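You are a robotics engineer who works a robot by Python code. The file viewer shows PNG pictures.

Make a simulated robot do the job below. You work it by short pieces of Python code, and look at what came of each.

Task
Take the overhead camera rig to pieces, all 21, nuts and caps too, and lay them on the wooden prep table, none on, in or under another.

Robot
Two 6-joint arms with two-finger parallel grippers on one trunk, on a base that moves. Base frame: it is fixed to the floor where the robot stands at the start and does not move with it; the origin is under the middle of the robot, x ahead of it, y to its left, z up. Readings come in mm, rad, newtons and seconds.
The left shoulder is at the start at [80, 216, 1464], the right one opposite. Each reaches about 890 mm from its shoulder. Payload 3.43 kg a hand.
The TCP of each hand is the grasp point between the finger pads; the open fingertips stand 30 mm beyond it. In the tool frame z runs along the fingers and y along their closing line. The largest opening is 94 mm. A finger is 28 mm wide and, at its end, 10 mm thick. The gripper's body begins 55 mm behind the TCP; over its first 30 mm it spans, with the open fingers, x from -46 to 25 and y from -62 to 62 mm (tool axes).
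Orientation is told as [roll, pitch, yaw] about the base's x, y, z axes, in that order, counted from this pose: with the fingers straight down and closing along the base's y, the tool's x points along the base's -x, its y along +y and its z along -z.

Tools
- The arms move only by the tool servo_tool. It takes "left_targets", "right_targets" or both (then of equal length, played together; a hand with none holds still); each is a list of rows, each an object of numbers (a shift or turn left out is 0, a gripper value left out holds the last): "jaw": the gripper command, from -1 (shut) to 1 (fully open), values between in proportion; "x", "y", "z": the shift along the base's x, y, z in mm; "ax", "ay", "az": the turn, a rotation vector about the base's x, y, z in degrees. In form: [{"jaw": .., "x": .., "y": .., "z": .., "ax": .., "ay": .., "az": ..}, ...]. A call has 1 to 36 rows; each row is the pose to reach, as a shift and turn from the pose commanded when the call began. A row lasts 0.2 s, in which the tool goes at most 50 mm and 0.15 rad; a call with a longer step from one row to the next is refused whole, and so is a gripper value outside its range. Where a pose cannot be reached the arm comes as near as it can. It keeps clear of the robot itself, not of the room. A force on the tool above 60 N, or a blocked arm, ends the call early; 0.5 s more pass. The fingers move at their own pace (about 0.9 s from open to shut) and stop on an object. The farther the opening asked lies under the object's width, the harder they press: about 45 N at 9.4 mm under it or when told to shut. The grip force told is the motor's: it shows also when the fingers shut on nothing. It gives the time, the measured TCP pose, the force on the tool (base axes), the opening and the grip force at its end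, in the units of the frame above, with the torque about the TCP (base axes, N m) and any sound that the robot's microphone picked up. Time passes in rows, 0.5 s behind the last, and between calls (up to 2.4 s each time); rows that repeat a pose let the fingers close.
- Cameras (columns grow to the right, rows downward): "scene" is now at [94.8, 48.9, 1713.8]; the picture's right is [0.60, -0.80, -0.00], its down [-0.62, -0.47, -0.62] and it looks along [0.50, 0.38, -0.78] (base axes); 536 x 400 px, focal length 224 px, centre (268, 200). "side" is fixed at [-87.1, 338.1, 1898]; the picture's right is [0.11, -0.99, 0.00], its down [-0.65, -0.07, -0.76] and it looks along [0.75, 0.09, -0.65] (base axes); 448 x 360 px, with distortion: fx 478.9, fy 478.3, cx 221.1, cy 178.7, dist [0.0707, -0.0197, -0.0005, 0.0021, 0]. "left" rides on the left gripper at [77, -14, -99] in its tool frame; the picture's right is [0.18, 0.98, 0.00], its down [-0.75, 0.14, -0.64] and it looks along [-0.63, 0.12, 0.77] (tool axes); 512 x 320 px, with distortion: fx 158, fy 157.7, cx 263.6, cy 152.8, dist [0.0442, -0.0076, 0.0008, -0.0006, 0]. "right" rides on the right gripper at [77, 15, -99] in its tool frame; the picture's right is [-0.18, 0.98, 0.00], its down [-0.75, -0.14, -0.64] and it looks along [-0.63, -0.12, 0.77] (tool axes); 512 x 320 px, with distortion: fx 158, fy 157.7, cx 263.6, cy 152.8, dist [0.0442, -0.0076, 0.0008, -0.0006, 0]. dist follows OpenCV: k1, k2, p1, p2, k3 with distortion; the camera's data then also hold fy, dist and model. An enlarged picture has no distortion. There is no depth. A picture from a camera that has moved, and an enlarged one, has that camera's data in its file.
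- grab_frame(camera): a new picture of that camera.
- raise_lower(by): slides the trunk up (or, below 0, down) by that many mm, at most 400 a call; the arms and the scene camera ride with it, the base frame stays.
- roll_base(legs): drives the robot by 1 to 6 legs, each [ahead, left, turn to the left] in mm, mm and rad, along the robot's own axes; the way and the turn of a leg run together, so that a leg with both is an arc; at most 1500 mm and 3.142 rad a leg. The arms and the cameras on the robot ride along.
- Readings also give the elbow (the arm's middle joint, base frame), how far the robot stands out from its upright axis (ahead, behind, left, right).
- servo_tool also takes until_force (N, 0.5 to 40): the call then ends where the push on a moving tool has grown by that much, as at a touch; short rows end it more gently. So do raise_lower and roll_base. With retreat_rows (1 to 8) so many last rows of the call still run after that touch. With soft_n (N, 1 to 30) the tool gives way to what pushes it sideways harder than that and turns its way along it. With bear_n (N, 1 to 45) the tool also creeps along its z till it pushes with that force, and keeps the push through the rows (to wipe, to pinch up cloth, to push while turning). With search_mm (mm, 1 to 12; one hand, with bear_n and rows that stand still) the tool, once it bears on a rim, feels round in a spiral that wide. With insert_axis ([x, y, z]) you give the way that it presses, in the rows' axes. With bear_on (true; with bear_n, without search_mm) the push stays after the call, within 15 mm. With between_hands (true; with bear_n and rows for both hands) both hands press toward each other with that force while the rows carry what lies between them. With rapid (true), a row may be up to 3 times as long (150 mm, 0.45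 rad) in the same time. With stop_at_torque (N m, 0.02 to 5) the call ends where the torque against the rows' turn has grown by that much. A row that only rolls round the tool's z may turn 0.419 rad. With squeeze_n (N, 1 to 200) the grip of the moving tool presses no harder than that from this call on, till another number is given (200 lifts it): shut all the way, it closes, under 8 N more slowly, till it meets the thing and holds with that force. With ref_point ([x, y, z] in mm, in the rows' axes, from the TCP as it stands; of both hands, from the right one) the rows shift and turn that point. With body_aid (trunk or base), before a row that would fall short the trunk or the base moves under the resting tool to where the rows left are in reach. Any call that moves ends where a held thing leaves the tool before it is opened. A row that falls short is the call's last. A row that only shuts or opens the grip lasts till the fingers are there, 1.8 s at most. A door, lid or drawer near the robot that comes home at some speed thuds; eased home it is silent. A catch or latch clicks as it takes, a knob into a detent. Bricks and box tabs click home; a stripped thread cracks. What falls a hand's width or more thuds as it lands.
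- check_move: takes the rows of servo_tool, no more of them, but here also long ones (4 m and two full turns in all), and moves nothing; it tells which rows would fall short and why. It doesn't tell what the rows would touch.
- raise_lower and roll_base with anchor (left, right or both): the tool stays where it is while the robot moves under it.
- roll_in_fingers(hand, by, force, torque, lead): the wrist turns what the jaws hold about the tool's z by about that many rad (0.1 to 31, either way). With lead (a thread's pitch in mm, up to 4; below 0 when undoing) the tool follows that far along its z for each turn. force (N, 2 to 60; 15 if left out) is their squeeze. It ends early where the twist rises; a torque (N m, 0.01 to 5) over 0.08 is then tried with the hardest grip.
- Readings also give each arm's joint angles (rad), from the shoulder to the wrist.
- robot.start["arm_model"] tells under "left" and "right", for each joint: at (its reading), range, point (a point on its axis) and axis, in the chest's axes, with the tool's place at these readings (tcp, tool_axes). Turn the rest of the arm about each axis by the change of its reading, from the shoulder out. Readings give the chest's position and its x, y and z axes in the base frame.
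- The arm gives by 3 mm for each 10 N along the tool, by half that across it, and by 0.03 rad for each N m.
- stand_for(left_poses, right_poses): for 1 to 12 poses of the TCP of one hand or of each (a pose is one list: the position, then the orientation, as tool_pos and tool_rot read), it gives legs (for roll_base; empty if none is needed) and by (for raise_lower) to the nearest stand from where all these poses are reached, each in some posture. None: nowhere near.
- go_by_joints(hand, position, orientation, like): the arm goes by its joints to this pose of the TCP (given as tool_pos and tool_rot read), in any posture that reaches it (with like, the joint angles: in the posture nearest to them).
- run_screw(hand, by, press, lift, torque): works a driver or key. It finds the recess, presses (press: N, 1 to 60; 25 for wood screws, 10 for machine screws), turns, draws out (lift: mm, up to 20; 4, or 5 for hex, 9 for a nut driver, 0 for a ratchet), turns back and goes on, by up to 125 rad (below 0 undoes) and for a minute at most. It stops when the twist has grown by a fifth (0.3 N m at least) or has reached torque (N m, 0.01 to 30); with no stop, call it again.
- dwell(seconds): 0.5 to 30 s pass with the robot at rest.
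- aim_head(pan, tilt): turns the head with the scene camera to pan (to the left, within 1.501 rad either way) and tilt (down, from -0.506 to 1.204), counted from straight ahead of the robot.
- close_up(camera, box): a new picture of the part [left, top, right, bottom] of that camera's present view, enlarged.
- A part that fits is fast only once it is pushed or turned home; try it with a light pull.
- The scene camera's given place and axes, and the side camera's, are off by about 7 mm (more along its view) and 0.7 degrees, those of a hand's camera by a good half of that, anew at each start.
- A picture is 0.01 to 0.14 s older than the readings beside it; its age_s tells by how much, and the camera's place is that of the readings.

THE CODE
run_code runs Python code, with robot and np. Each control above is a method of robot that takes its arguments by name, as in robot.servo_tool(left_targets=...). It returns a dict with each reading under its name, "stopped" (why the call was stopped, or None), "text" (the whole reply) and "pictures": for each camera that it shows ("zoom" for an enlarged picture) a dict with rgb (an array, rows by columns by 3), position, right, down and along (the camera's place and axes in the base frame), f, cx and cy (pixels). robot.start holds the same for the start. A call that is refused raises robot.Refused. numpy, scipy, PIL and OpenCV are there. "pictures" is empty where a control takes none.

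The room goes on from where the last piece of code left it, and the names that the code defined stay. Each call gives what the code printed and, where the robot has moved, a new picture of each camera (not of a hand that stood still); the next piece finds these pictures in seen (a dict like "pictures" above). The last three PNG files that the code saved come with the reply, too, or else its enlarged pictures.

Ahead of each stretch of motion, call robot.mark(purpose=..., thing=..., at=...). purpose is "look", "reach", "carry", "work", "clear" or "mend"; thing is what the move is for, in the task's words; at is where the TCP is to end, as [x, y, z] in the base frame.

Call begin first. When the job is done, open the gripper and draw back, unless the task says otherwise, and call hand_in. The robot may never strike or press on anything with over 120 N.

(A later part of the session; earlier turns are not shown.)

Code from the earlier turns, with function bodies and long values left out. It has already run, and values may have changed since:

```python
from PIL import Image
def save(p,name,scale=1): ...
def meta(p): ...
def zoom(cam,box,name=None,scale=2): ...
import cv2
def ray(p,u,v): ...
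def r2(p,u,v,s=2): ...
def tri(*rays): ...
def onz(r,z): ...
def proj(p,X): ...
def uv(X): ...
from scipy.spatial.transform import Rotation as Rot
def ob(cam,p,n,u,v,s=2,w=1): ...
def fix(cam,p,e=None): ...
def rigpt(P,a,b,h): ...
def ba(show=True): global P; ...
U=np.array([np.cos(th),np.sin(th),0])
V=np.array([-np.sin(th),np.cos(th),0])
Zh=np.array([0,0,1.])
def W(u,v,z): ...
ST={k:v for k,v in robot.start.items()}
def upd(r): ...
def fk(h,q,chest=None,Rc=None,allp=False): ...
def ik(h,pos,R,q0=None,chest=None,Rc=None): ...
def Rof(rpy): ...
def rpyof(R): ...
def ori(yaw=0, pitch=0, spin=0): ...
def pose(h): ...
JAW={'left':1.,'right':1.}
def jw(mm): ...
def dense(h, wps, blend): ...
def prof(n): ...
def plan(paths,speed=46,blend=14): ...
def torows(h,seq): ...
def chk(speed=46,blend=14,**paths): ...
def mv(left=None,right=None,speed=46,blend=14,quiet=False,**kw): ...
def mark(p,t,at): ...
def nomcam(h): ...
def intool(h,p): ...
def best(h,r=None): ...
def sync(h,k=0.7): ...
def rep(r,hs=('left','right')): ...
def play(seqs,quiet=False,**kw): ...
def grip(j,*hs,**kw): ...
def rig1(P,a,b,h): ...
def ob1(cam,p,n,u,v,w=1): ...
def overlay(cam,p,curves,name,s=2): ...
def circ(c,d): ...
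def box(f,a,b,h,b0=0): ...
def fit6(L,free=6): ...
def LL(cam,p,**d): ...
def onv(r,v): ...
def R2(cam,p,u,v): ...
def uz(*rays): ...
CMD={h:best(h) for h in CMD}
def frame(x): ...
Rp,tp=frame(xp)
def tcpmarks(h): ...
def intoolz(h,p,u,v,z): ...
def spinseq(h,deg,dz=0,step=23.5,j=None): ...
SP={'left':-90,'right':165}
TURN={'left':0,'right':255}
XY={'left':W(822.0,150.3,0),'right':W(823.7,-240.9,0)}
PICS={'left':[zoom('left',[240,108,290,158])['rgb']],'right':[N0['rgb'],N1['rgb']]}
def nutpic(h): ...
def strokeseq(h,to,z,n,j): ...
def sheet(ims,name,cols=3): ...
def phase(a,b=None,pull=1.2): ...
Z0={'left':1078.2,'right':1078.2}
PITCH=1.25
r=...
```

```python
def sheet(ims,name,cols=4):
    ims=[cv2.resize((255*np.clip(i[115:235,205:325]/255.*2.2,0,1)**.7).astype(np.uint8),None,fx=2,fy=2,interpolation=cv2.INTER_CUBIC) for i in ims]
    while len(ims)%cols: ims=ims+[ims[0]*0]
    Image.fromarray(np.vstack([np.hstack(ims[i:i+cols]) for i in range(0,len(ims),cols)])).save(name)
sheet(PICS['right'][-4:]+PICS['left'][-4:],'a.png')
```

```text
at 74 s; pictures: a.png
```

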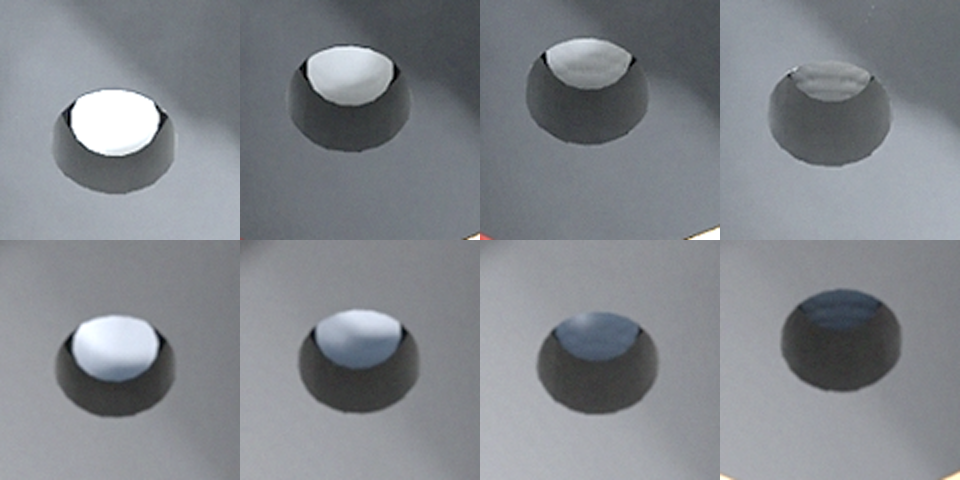

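```python
XY['left']=W(822.8,150.3,0);XY['right']=W(823.8,-240.7,0)
for a,b in[('right','left'),('left','right')]*2:
    r=phase(a,b,1.8)
    if r['stopped'] or r[a+'_wrist_force'][2]>-1.1: break
sheet(PICS['right'][-4:]+PICS['left'][-4:],'a.png');z=zoom('scene',[198,165,338,270],'b.png')
```

```text
right turns 4.38 t 78.4 F [-0.9  0.6  0.3] T [0.01, -0.04, -0.01] w 28.8 pos [ 822.7 -239.9 1085.6] None []
at 78 s; pictures: scene, right, left, side, a.png, b.png
```

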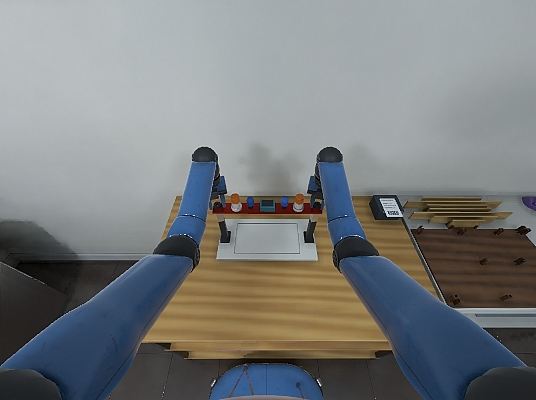

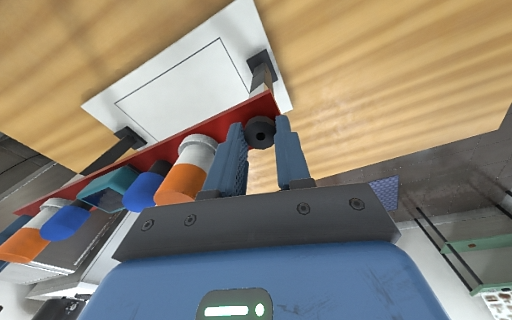

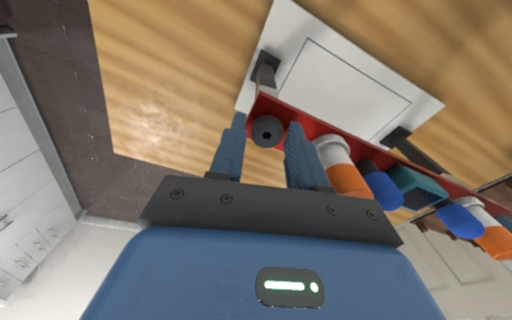

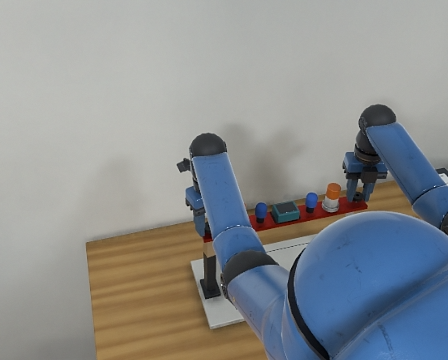

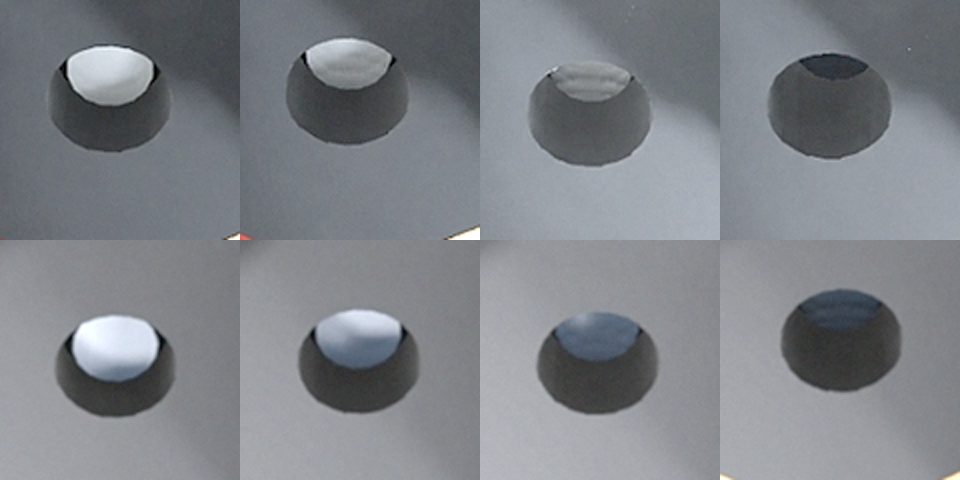

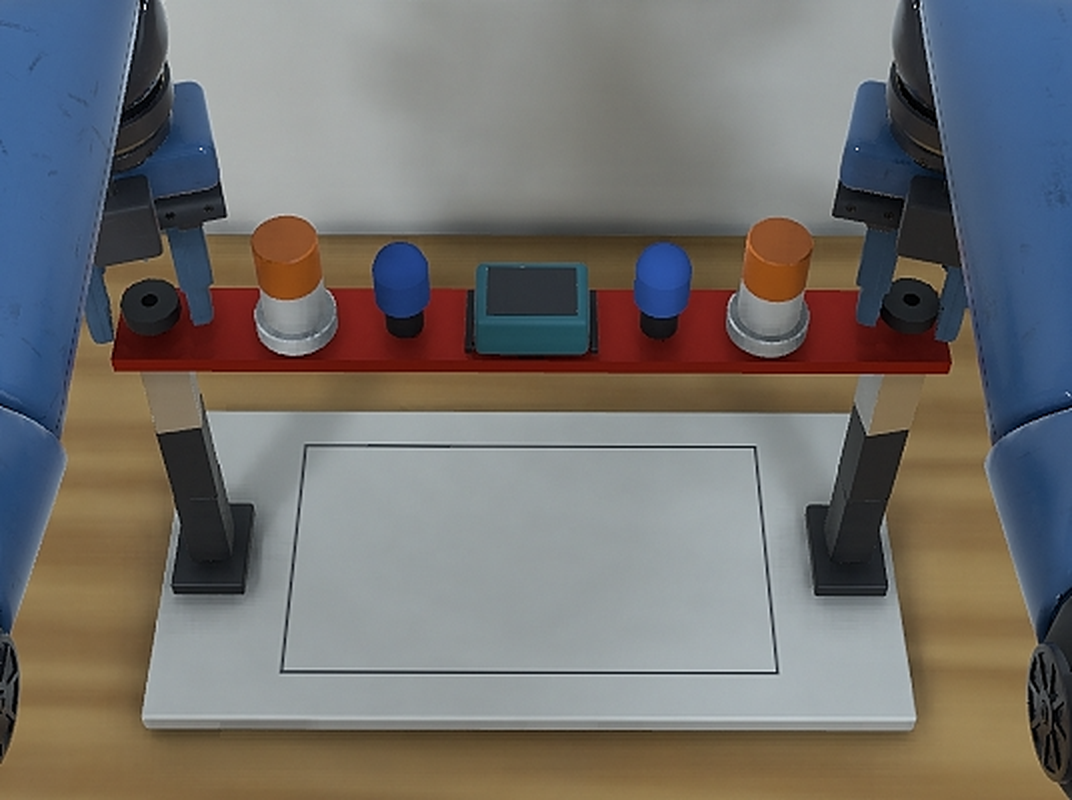

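```python
mark('work','right nut',CMD['right'][0]+4*Zh)
r=mv(right=[(CMD['right'][0]+4*Zh,)],speed=3);nutpic('right')
if r['right_wrist_force'][2]>-1.1:
    mark('work','left nut',CMD['left'][0]);r=phase('left',None,4)
sheet(PICS['right'][-4:]+PICS['left'][-4:],'a.png');z=zoom('scene',[198,165,338,270],'b.png')
```

```text
t 79.3 stopped: None | chest z 1493.4
  right uvz [ 823.  -239.4 1090.3] rot [ 1.000e-01  3.000e-01 -1.726e+02] F [0.1 0.9 0.5] T [-0.02, -0.02, -0.03] w 28.8 g 21.4 q [-0.03, 0.76, 0.0, 1.04, -0.0, -1.8, -2.84]
left turns 4.38 t 84.6 F [-0.2  0.5  1.1] T [-0.04, -0.01, -0.02] w 28.6 pos [ 822.3  149.7 1086.9] None []
at 85 s; pictures: scene, right, left, side, a.png, b.png
```

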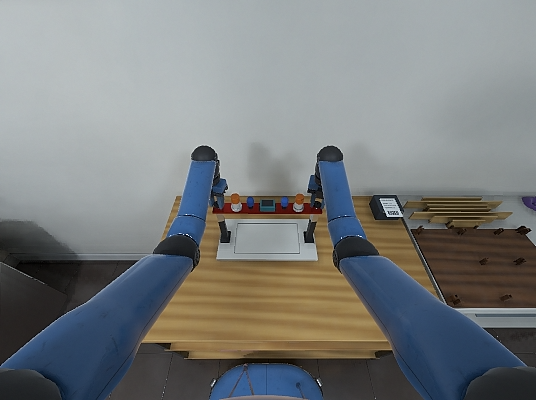

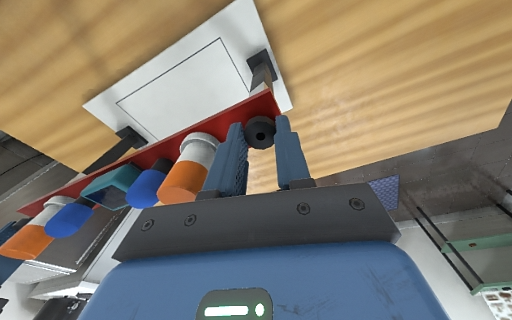

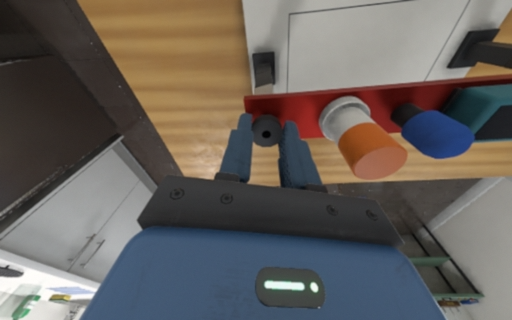

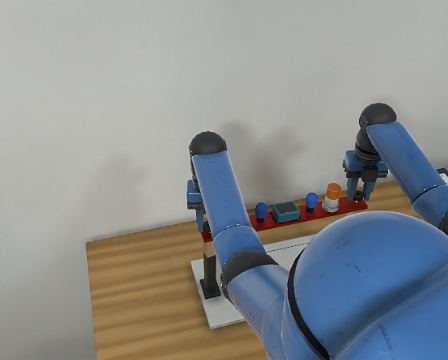

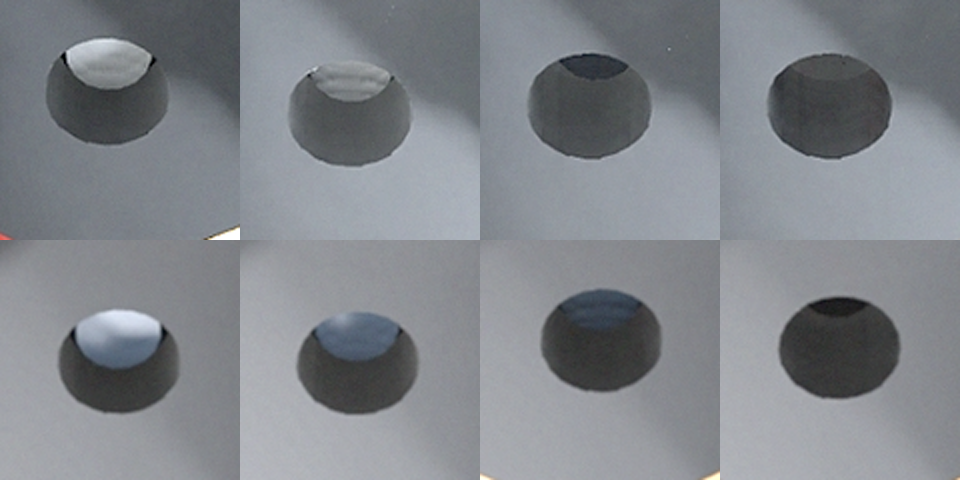

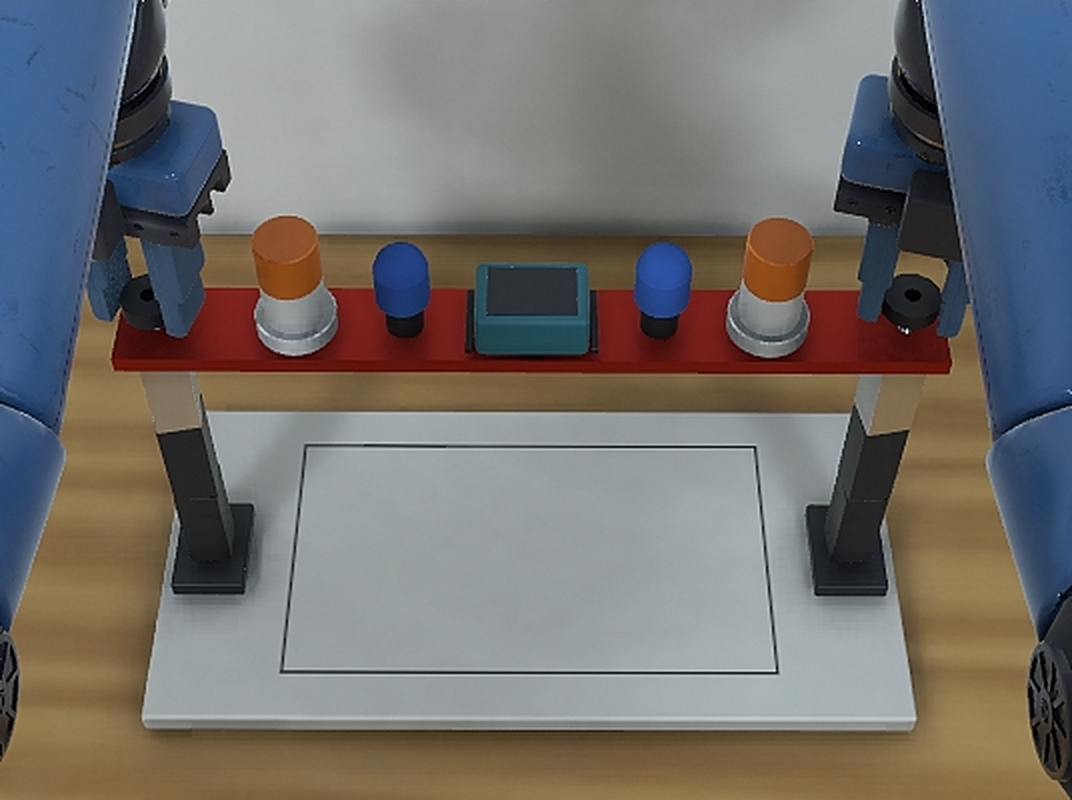

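```python
SG={'left':1,'right':-1};HS=('left','right')
def B(u,b,z): return W(u,b-45.1,z)
mark('carry','nuts',B(480,85,839))
r=mv(**{h:[(CMD[h][0]+16*Zh,)] for h in HS},speed=7)
if max(abs(r[h+'_wrist_force'][2]) for h in HS)<1.5:
    pl={h:[(CMD[h][0]+20*Zh-10*U,),(B(720,195*SG[h],1100),ori(0,0,150)),(B(480,85*SG[h],890),ori(0,0,90)),(B(480,85*SG[h],845),)] for h in HS}
    c=chk(**pl)
    if 'every row' in c['text']:
        r=mv(**pl)
        r=mv(**{h:[(CMD[h][0]-10*Zh,)] for h in HS},speed=2,until_force=2)
z=zoom('scene',[198,165,338,270],'a.png');z=zoom('right',[180,90,350,200],'b.png')
```

```text
t 85.8 stopped: None | chest z 1493.4
  left uvz [ 823.1  149.5 1103.9] rot [ 1.000e-01  0.000e+00 -1.725e+02] F [-0.1 -0.8 -1.2] T [-0.02, 0.01, 0.01] w 28.6 g 21.1 q [-0.04, 0.78, 0.0, 1.05, 0.0, -1.83, 2.92]
  right uvz [ 823.5 -238.5 1105.7] rot [ 1.000e-01  3.000e-01 -1.726e+02] F [-0.1 -0.5 -0.9] T [-0.03, 0.01, 0.0] w 28.8 g 21.7 q [-0.03, 0.77, 0.0, 1.07, -0.0, -1.84, -2.84]
check 13 left hand would fall short: row 3, 4 (row 3: joint 5 at its end (1 is at the shoulder); short by 23.0 mm and 0.07 rad; another posture of the arm reaches the last pose; with body_aid the robot looks for a place from which the rows are in reach)
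right hand would fall short: row 3, 4 (row 3: joint 5 at its end (1 is at the shoulder); short by 32.0 mm and 0.087 rad; another posture of the arm reaches the last pose; with body_aid the robot looks for a place from which the rows are in reach)
at 86 s; pictures: scene, right, left, side, a.png, b.png
```

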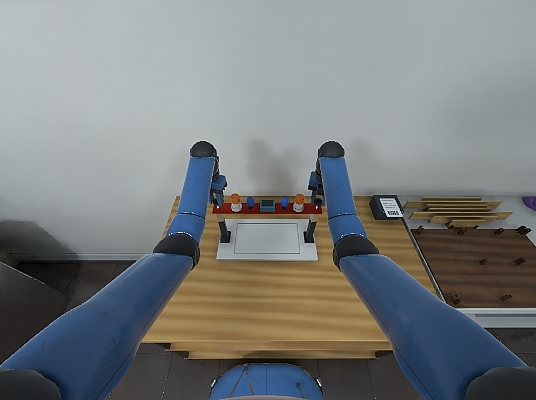

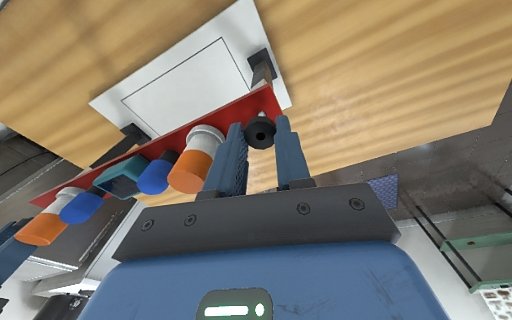

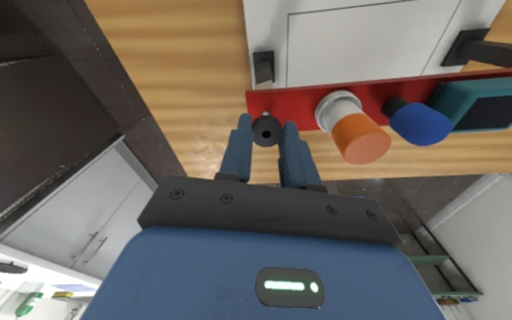

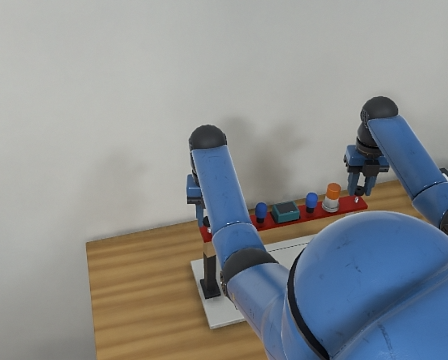

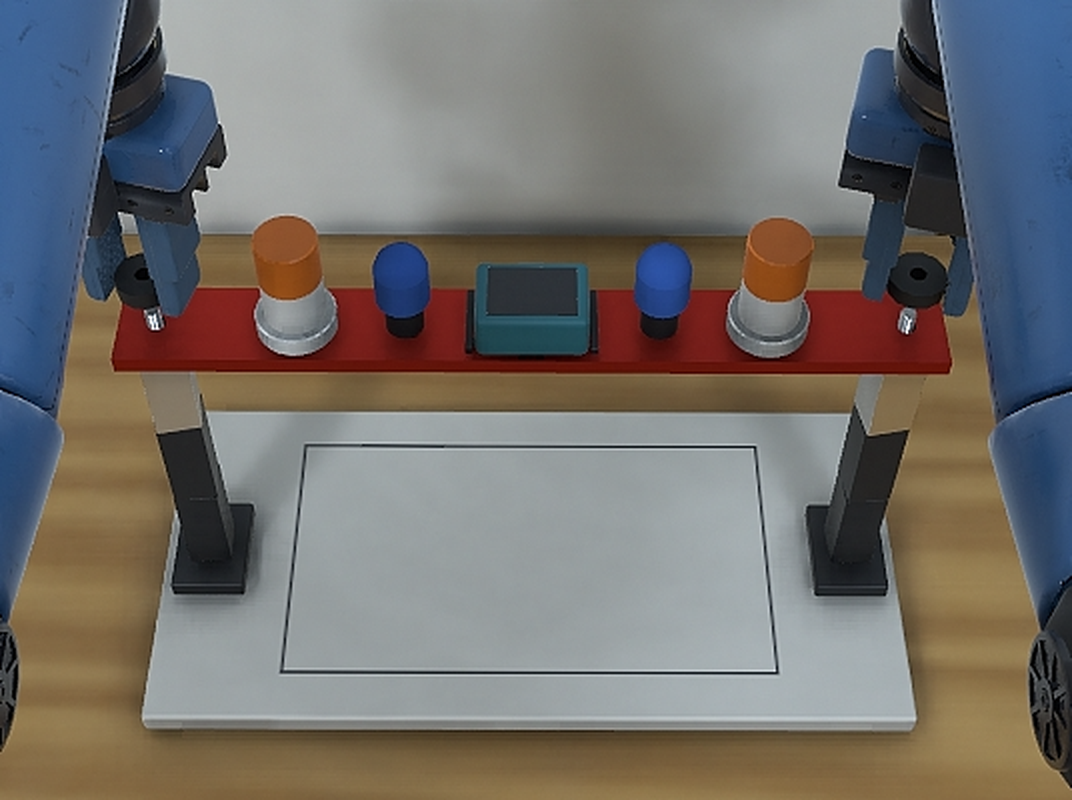

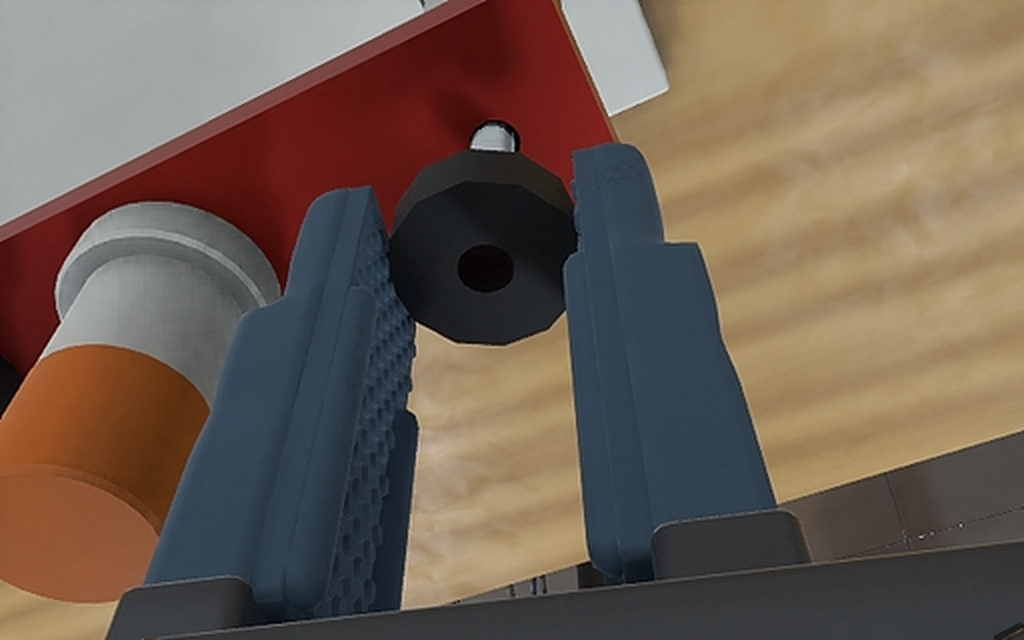

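```python
def go(speed=46,blend=14,kw={},**pl):
    s=plan(pl,speed,blend);n=len(next(iter(s.values())));k=int(np.ceil(n/36))
    c=robot.check_move(**{h+'_targets':torows(h,q[::-1][::k][::-1]) for h,q in s.items()})
    if 'every row' not in c['text']: raise RuntimeError(c['text'])
    r=play(s,**kw)
    if r['stopped'] and 'until_force' not in kw: raise RuntimeError(r['stopped'])
    return r
pl={h:[(CMD[h][0]+8*Zh-15*U,),(B(730,190*SG[h],1100),ori(0,13,148)),(B(480,90*SG[h],880),ori(0,0,90)),(B(480,90*SG[h],845),)] for h in HS}
r=go(**pl)
r=mv(**{h:[(CMD[h][0]-10*Zh,)] for h in HS},speed=2,until_force=2)
z=zoom('left',[180,90,350,200],'a.png');z=zoom('right',[180,90,350,200],'b.png')
```

```text
t 88.9 stopped: None | chest z 1493.4
  left uvz [479.7  43.2 844.9] rot [0.000e+00 1.000e-01 1.124e+02] F [-0.4 -0.6  0.6] T [0.03, -0.01, 0.02] w 28.6 g 21.8 q [-0.47, -0.17, 0.0, 1.6, 0.0, -1.44, 2.03]
  right uvz [ 478.8 -132.6  844.6] rot [-1.000e-01  1.000e-01  1.124e+02] F [ 0.5 -0.6 -0.2] T [-0.01, 0.03, -0.01] w 28.8 g 21.1 q [-0.46, -0.18, 0.0, 1.61, -0.0, -1.43, -1.1]
t 91.1 stopped: stopped in row 7 (left hand): the force on the tool changed by as much as was asked; the commanded pose now lies on the row's line, as far along as the tool got | chest z 1494.5
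  left uvz [479.2  43.9 836.1] rot [0.000e+00 1.000e-01 1.125e+02] F [-0.3  0.2  0.7] T [0.0, 0.01, -0.01] w 28.6 g 21.6 q [-0.46, -0.16, 0.0, 1.56, 0.0, -1.4, 2.03]
  right uvz [ 479.1 -134.5  835.4] rot [-2.000e-01  1.000e-01  1.125e+02] F [-0.1  0.7  0.1] T [0.0, 0.0, 0.02] w 28.8 g 21.2 q [-0.46, -0.17, 0.0, 1.57, -0.0, -1.4, -1.1]
  >> ["stopped in row 7 (left hand): the force on the tool changed by as much as was asked; the commanded pose now lies on the row's line, as far along as the tool got"]
at 91 s; pictures: scene, right, left, side, a.png, b.png
```

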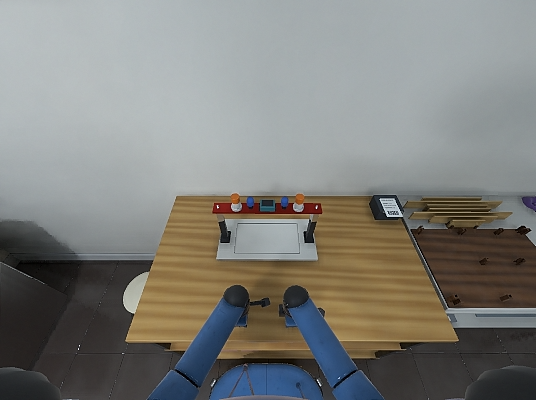

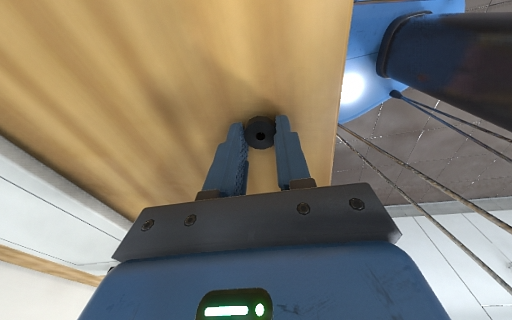

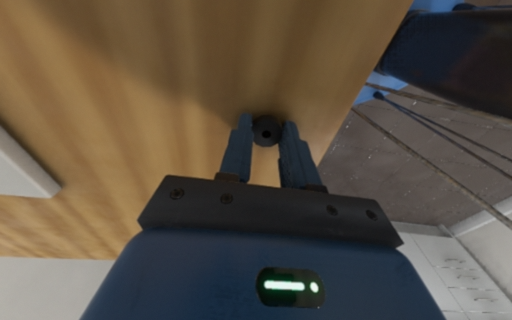

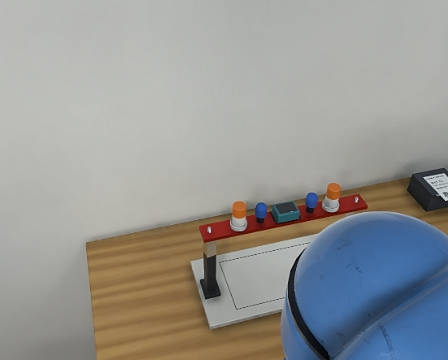

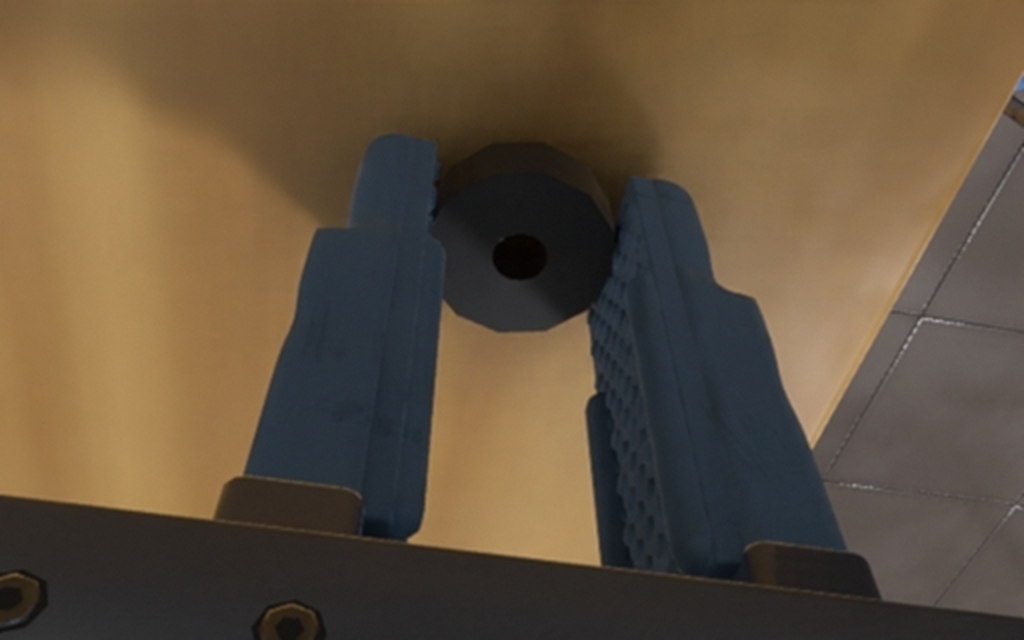

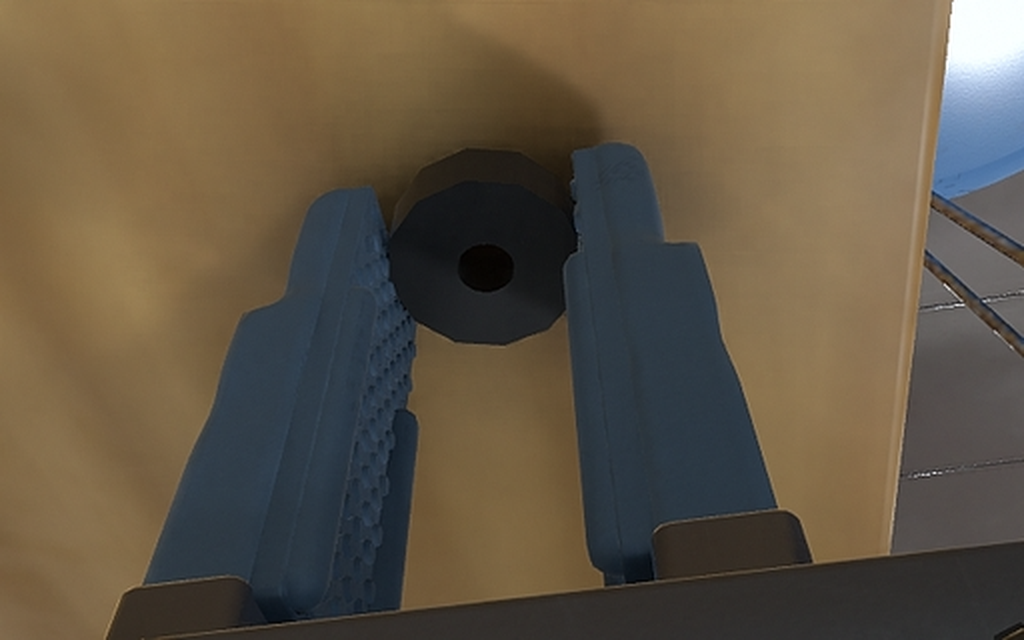

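```python
def play(seqs,quiet=False,**kw):
    n=len(next(iter(seqs.values())))
    for i in range(0,n,36):
        r=upd(robot.servo_tool(**{h+'_targets':torows(h,s[i:i+36]) for h,s in seqs.items()},**kw))
        for h,s in seqs.items():
            e=s[i:i+36][-1];JAW[h]=e[2]
            if r['stopped']:
                t,R=best(h,r);pts=[CMD[h]]+[(q[0],q[1]) for q in s[i:i+36]];cand=[]
                for (p0,Ra),(p1,Rb_) in zip(pts[:-1],pts[1:]):
                    rv=Rot.from_matrix(Rb_@Ra.T).as_rotvec()
                    for f in np.linspace(0,1,11):
                        p=p0+(p1-p0)*f;Rr=Rot.from_rotvec(rv*f).as_matrix()@Ra
                        cand.append((np.linalg.norm(p-t)**2+(200*Rot.from_matrix(Rr@R.T).magnitude())**2,p,Rr))
                c=min(cand,key=lambda c:c[0]);CMD[h]=(c[1],c[2]) if c[0]<25 else (t,R)
            else: CMD[h]=(e[0].copy(),e[1].copy())
        if r['stopped']: break
    if not quiet or r['stopped']: rep(r,list(seqs))
    return r
def rep(r,hs=('left','right')):
    print('t',r.get('t'),'stopped:',(r.get('stopped') or '-')[:150],'| chest z',r.get('chest position',[0,0,0])[2])
    for h in hs:
        print('  %s ubz [%.1f %.1f %.1f]'%(h,*(uv(np.array(ST[h+'_tool_pos']))+[0,45.1,0])),'F',uv(np.array(ST[h+'_wrist_force'])).tolist(),'T',ST[h+'_wrist_torque'],'w',ST[h+'_gripper_width'],'g',ST[h+'_grip_force'],'q',np.round(ST[h+'_joint angles'],2).tolist())
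    ex=[l for l in r['text'].split('\n') if l.split(':')[0] not in robot.start and 'joints allow' not in l and not l.startswith('stopped in')]
    if ex: print('  >>',ex)
for h in HS: CMD[h]=(B(479.7,89.5*SG[h],CMD[h][0][2]),ori(0,0,90))
E5=zoom('scene',[205,175,331,269],'c.png')
mark('clear','nuts',B(480,90,880))
r=grip(jw(48),*HS,quiet=True)
def RP(a,b,h): return Rp@np.array([a,b,h],float)+tp
mark('reach','orange lamp caps',RP(0,122,345))
pl={h:[(CMD[h][0]+45*Zh,),(B(735,122*SG[h],1150),ori(0,18,90)),(RP(0,122*SG[h]-.5,352),ori(0,0,90))] for h in HS}
r=go(**pl)
for h,n in(('left','a.png'),('right','b.png')):
    z=zoom(h,[180,70,350,190]);overlay(h,z,tcpmarks(h)+[circ(RP(0,122*SG[h],306.5),32),circ(RP(0,122*SG[h],240),41.5)],n)
```

```text
t 96.0 stopped: - | chest z 1494.5
  left ubz [821.4 120.4 1157.5] F [0.3, 0.7, 0.9] T [0.01, -0.01, 0.01] w 48.0 g 0.0 q [-0.16, 0.85, 0.0, 1.09, 0.0, -1.94, 1.73]
  right ubz [824.6 -121.1 1157.0] F [-1.0, 1.3, 0.2] T [0.01, -0.03, -0.02] w 47.9 g 0.1 q [-0.15, 0.84, 0.0, 1.11, -0.0, -1.94, -1.41]
at 96 s; pictures: scene, right, left, side, c.png, a.png, b.png
```

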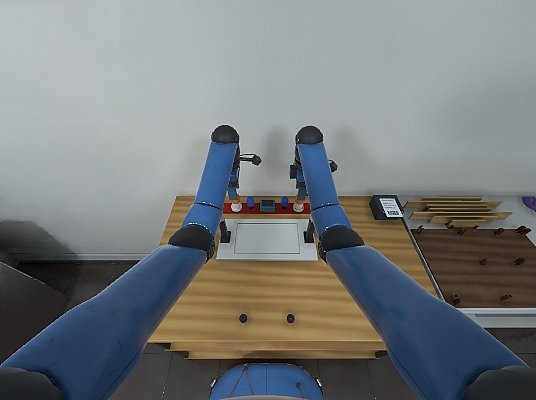

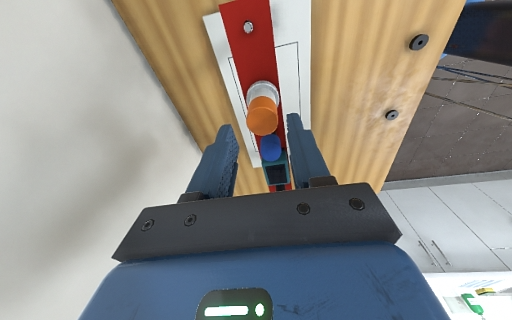

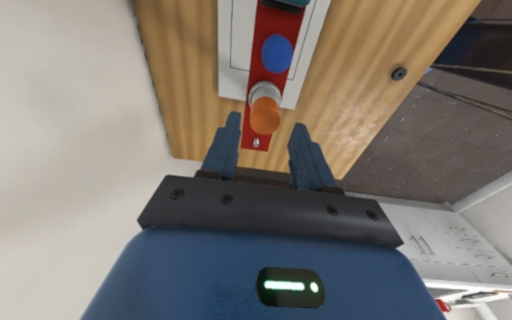

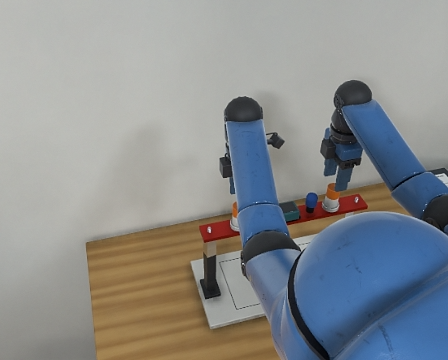

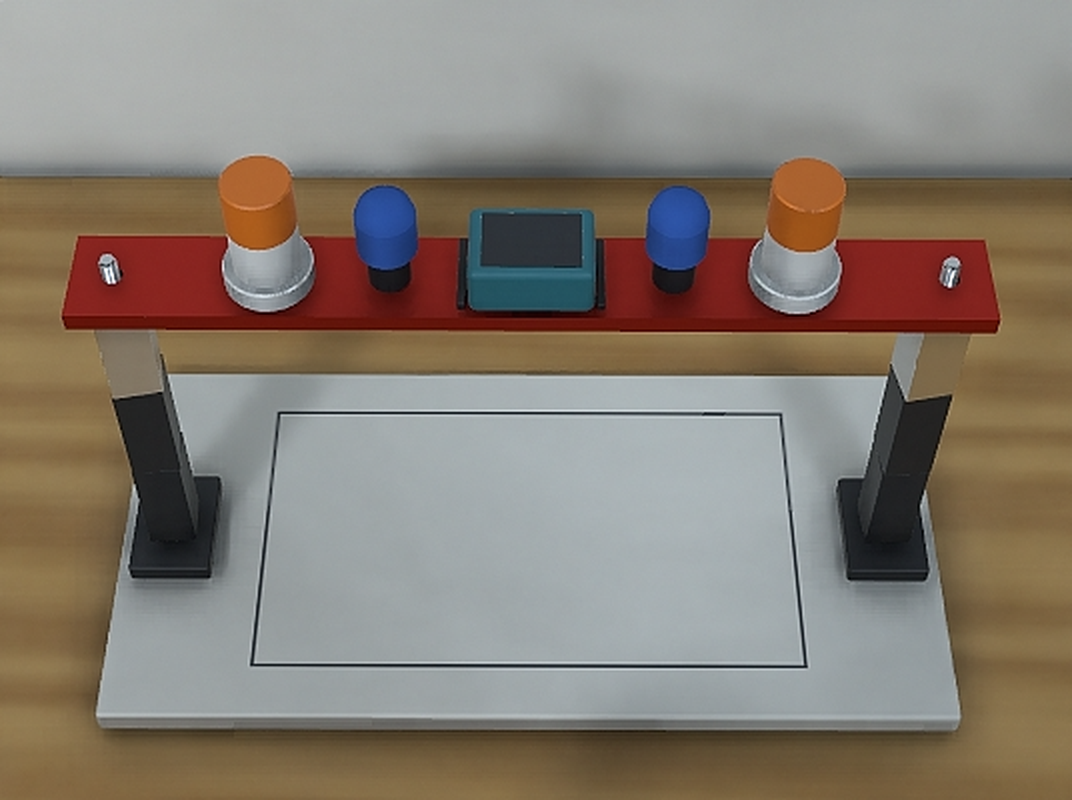

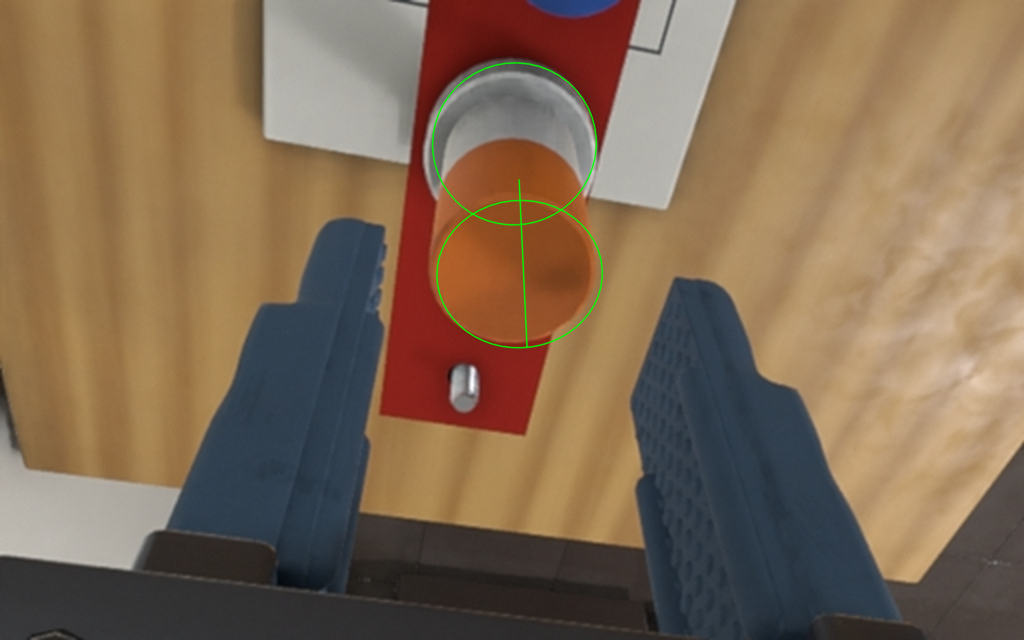

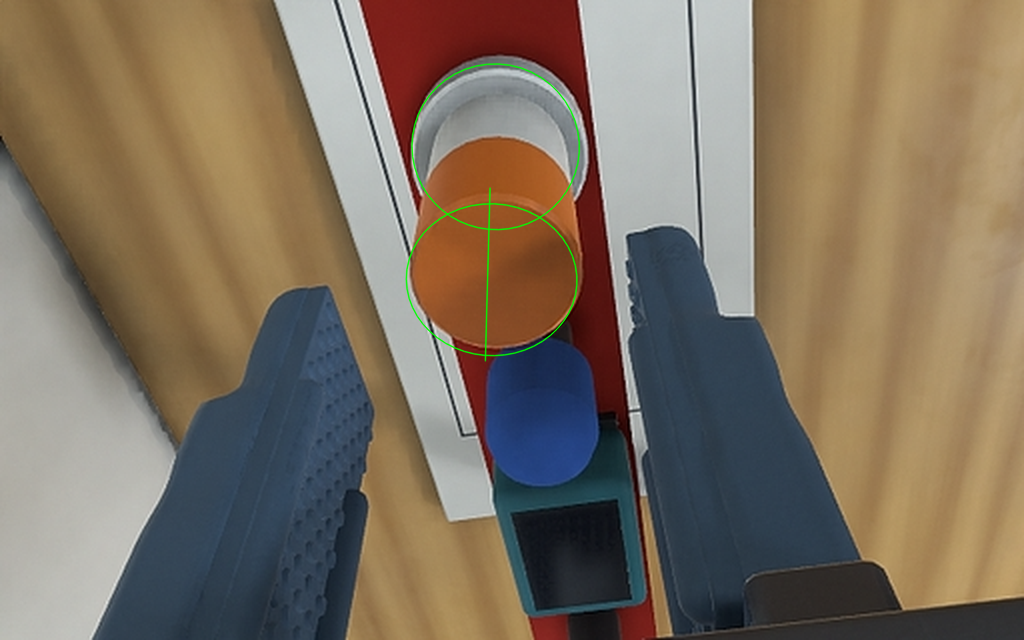

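```python
def shift(h,d): CMD[h]=(CMD[h][0]-d,CMD[h][1])
shift('left',1.6*U+.5*V);shift('right',-1.4*U-1.5*V)
mark('reach','orange lamp caps',RP(0,122,315))
r=go(speed=20,kw=dict(quiet=True),**{h:[(RP(0,122*SG[h]-1,315),)] for h in HS})
r=grip(-1,*HS)
mark('work','orange lamp caps',RP(0,122,323))
r=mv(**{h:[(CMD[h][0]+8*Zh,)] for h in HS},speed=3,until_force=6)
z=zoom('scene',[222,180,312,235],'a.png');z=zoom('right',[180,50,350,170],'b.png');z=zoom('side',[300,165,360,215],'c.png')
```

```text
t 99.4 stopped: - | chest z 1494.5
  left ubz [825.0 121.4 1119.2] F [-0.2, 0.2, 1.7] T [0.02, -0.02, 0.01] w 31.5 g 22.1 q [-0.16, 0.83, 0.0, 1.01, 0.0, -1.84, 1.72]
  right ubz [821.5 -123.0 1119.0] F [-0.6, 0.3, -0.5] T [0.02, -0.06, 0.01] w 31.5 g 22.2 q [-0.15, 0.8, 0.0, 1.06, -0.0, -1.86, -1.42]
  >> ['left_mean force: [-0.01, -0.16, 0.34]', 'right_mean force: [0.08, 0.3, 0.15]']
t 100.7 stopped: - | chest z 1493.0
  left ubz [825.0 120.8 1128.0] F [0.3, -0.1, -0.5] T [0.01, 0.02, 0.04] w 31.5 g 22.0 q [-0.16, 0.83, 0.0, 1.03, 0.0, -1.86, 1.73]
  right ubz [821.5 -123.3 1130.0] F [0.4, 0.2, -0.9] T [-0.02, 0.02, 0.03] w 31.4 g 21.7 q [-0.15, 0.81, 0.0, 1.08, -0.0, -1.88, -1.42]
at 101 s; pictures: scene, right, left, side, a.png, b.png, c.png
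```

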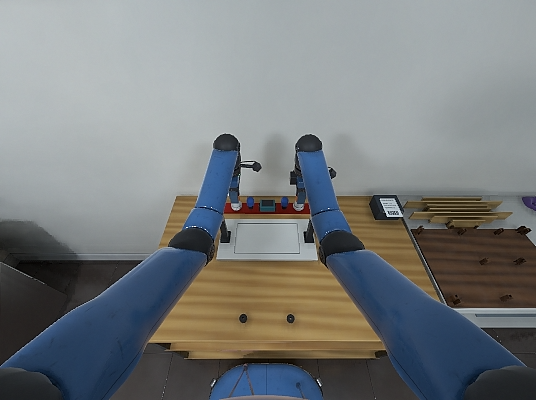

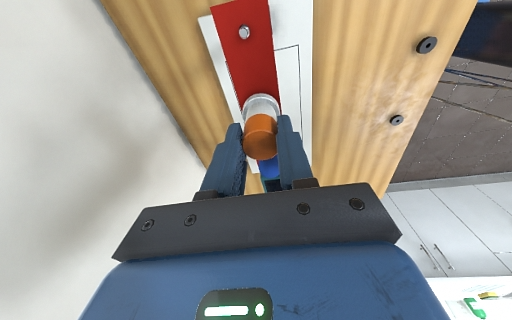

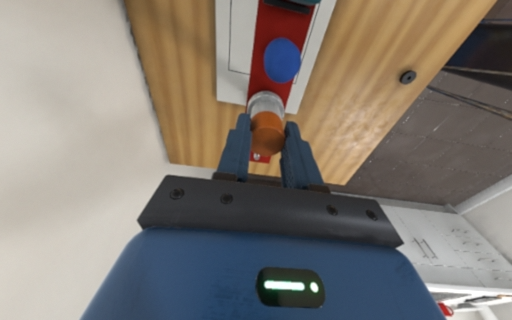

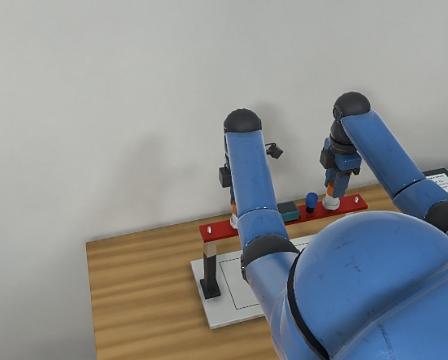

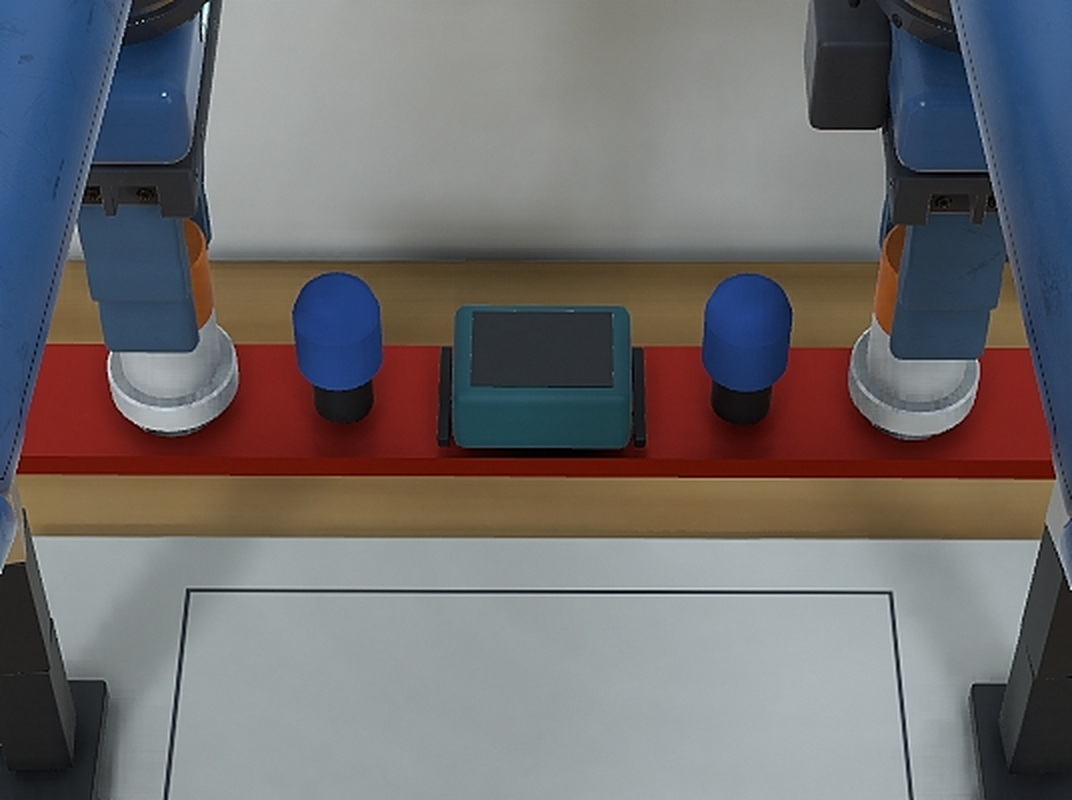

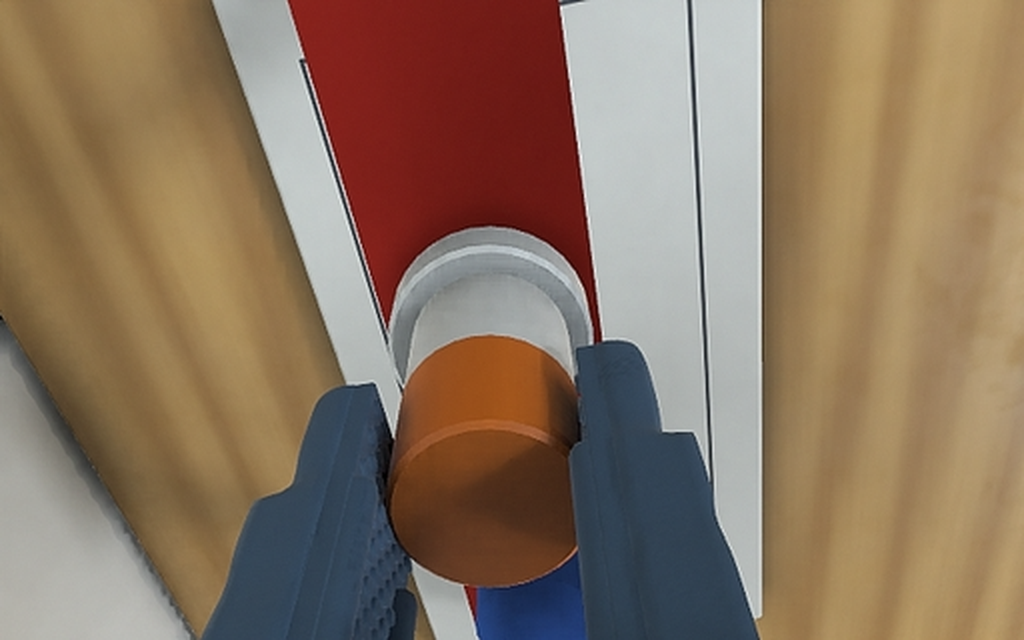

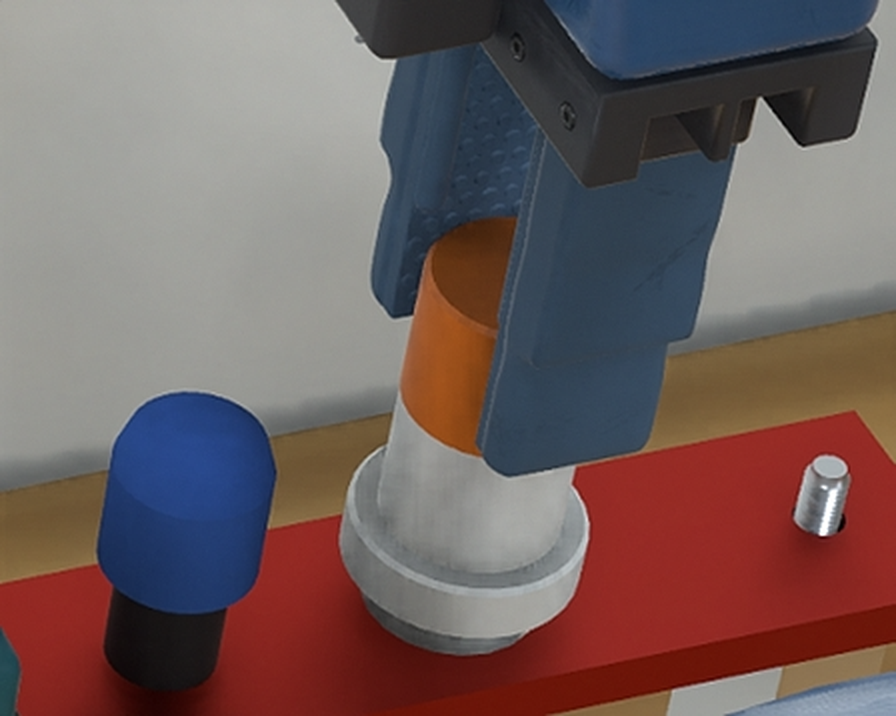

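```python
mark('clear','left lamp',CMD['left'][0]-8*Zh)
r=mv(left=[(CMD['left'][0]-8*Zh,)],right=[(CMD['right'][0]+24*Zh,)],speed=9)
r=grip(jw(50),'left',quiet=True)
M=B(665,0,935)
RH={'left':ori(-60,90,180),'right':ori(60,90,180)}
mark('carry','right lamp',M+70*Zh)
pl=dict(left=[(CMD['left'][0]+45*Zh,),(B(740,135,1160),ori(0,18,90),jw(58)),(M-75*RH['left'][:,2],RH['left'],jw(62))],
 right=[(CMD['right'][0]+10*Zh,),(B(750,-122,1150),ori(0,14,70)),(M+70*Zh,ori(0,0,-20))])
c=chk(**pl)
s=plan(pl);q=None
for p,R,j in s['left'][::2]+s['left'][-1:]:
    q,e=ik('left',p,R,q);print(q,e)
```

```text
t 102.0 stopped: - | chest z 1493.0
  left ubz [823.9 120.3 1120.4] F [0.1, -0.7, 0.2] T [0.04, 0.02, 0.01] w 31.5 g 21.9 q [-0.16, 0.83, 0.0, 1.02, 0.0, -1.84, 1.72]
  right ubz [822.1 -124.4 1152.7] F [-1.5, 0.1, -1.6] T [-0.01, -0.01, 0.0] w 31.4 g 21.7 q [-0.15, 0.83, 0.0, 1.12, -0.0, -1.94, -1.42]
check 17 every row is in reach
[-0.16  0.83  0.    1.06  0.   -1.88  1.73] 0.0
[-0.17  0.6   0.    1.57 -0.03 -1.99  1.72] 0.0
[-0.14  0.37  0.    1.85  0.1  -1.86  1.79] 0.0
[-0.07  0.24  0.    1.86  0.35 -1.68  1.85] 0.0
[ 0.    0.11  0.    1.82  0.6  -1.47  1.82] 0.0
[ 0.06  0.02  0.    1.7   0.89 -1.28  1.69] 0.0
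[ 0.1  -0.03  0.    1.5   1.23 -1.15  1.46] 0.0
[ 0.1  -0.01  0.    1.2   1.61 -1.15  1.15] 0.0
[ 0.08  0.04  0.    0.99  1.81 -1.2   0.98] 0.0
[ 0.08  0.04  0.    0.99  1.81 -1.2   0.98] 0.0
at 103 s; pictures: scene, right, left, side
```

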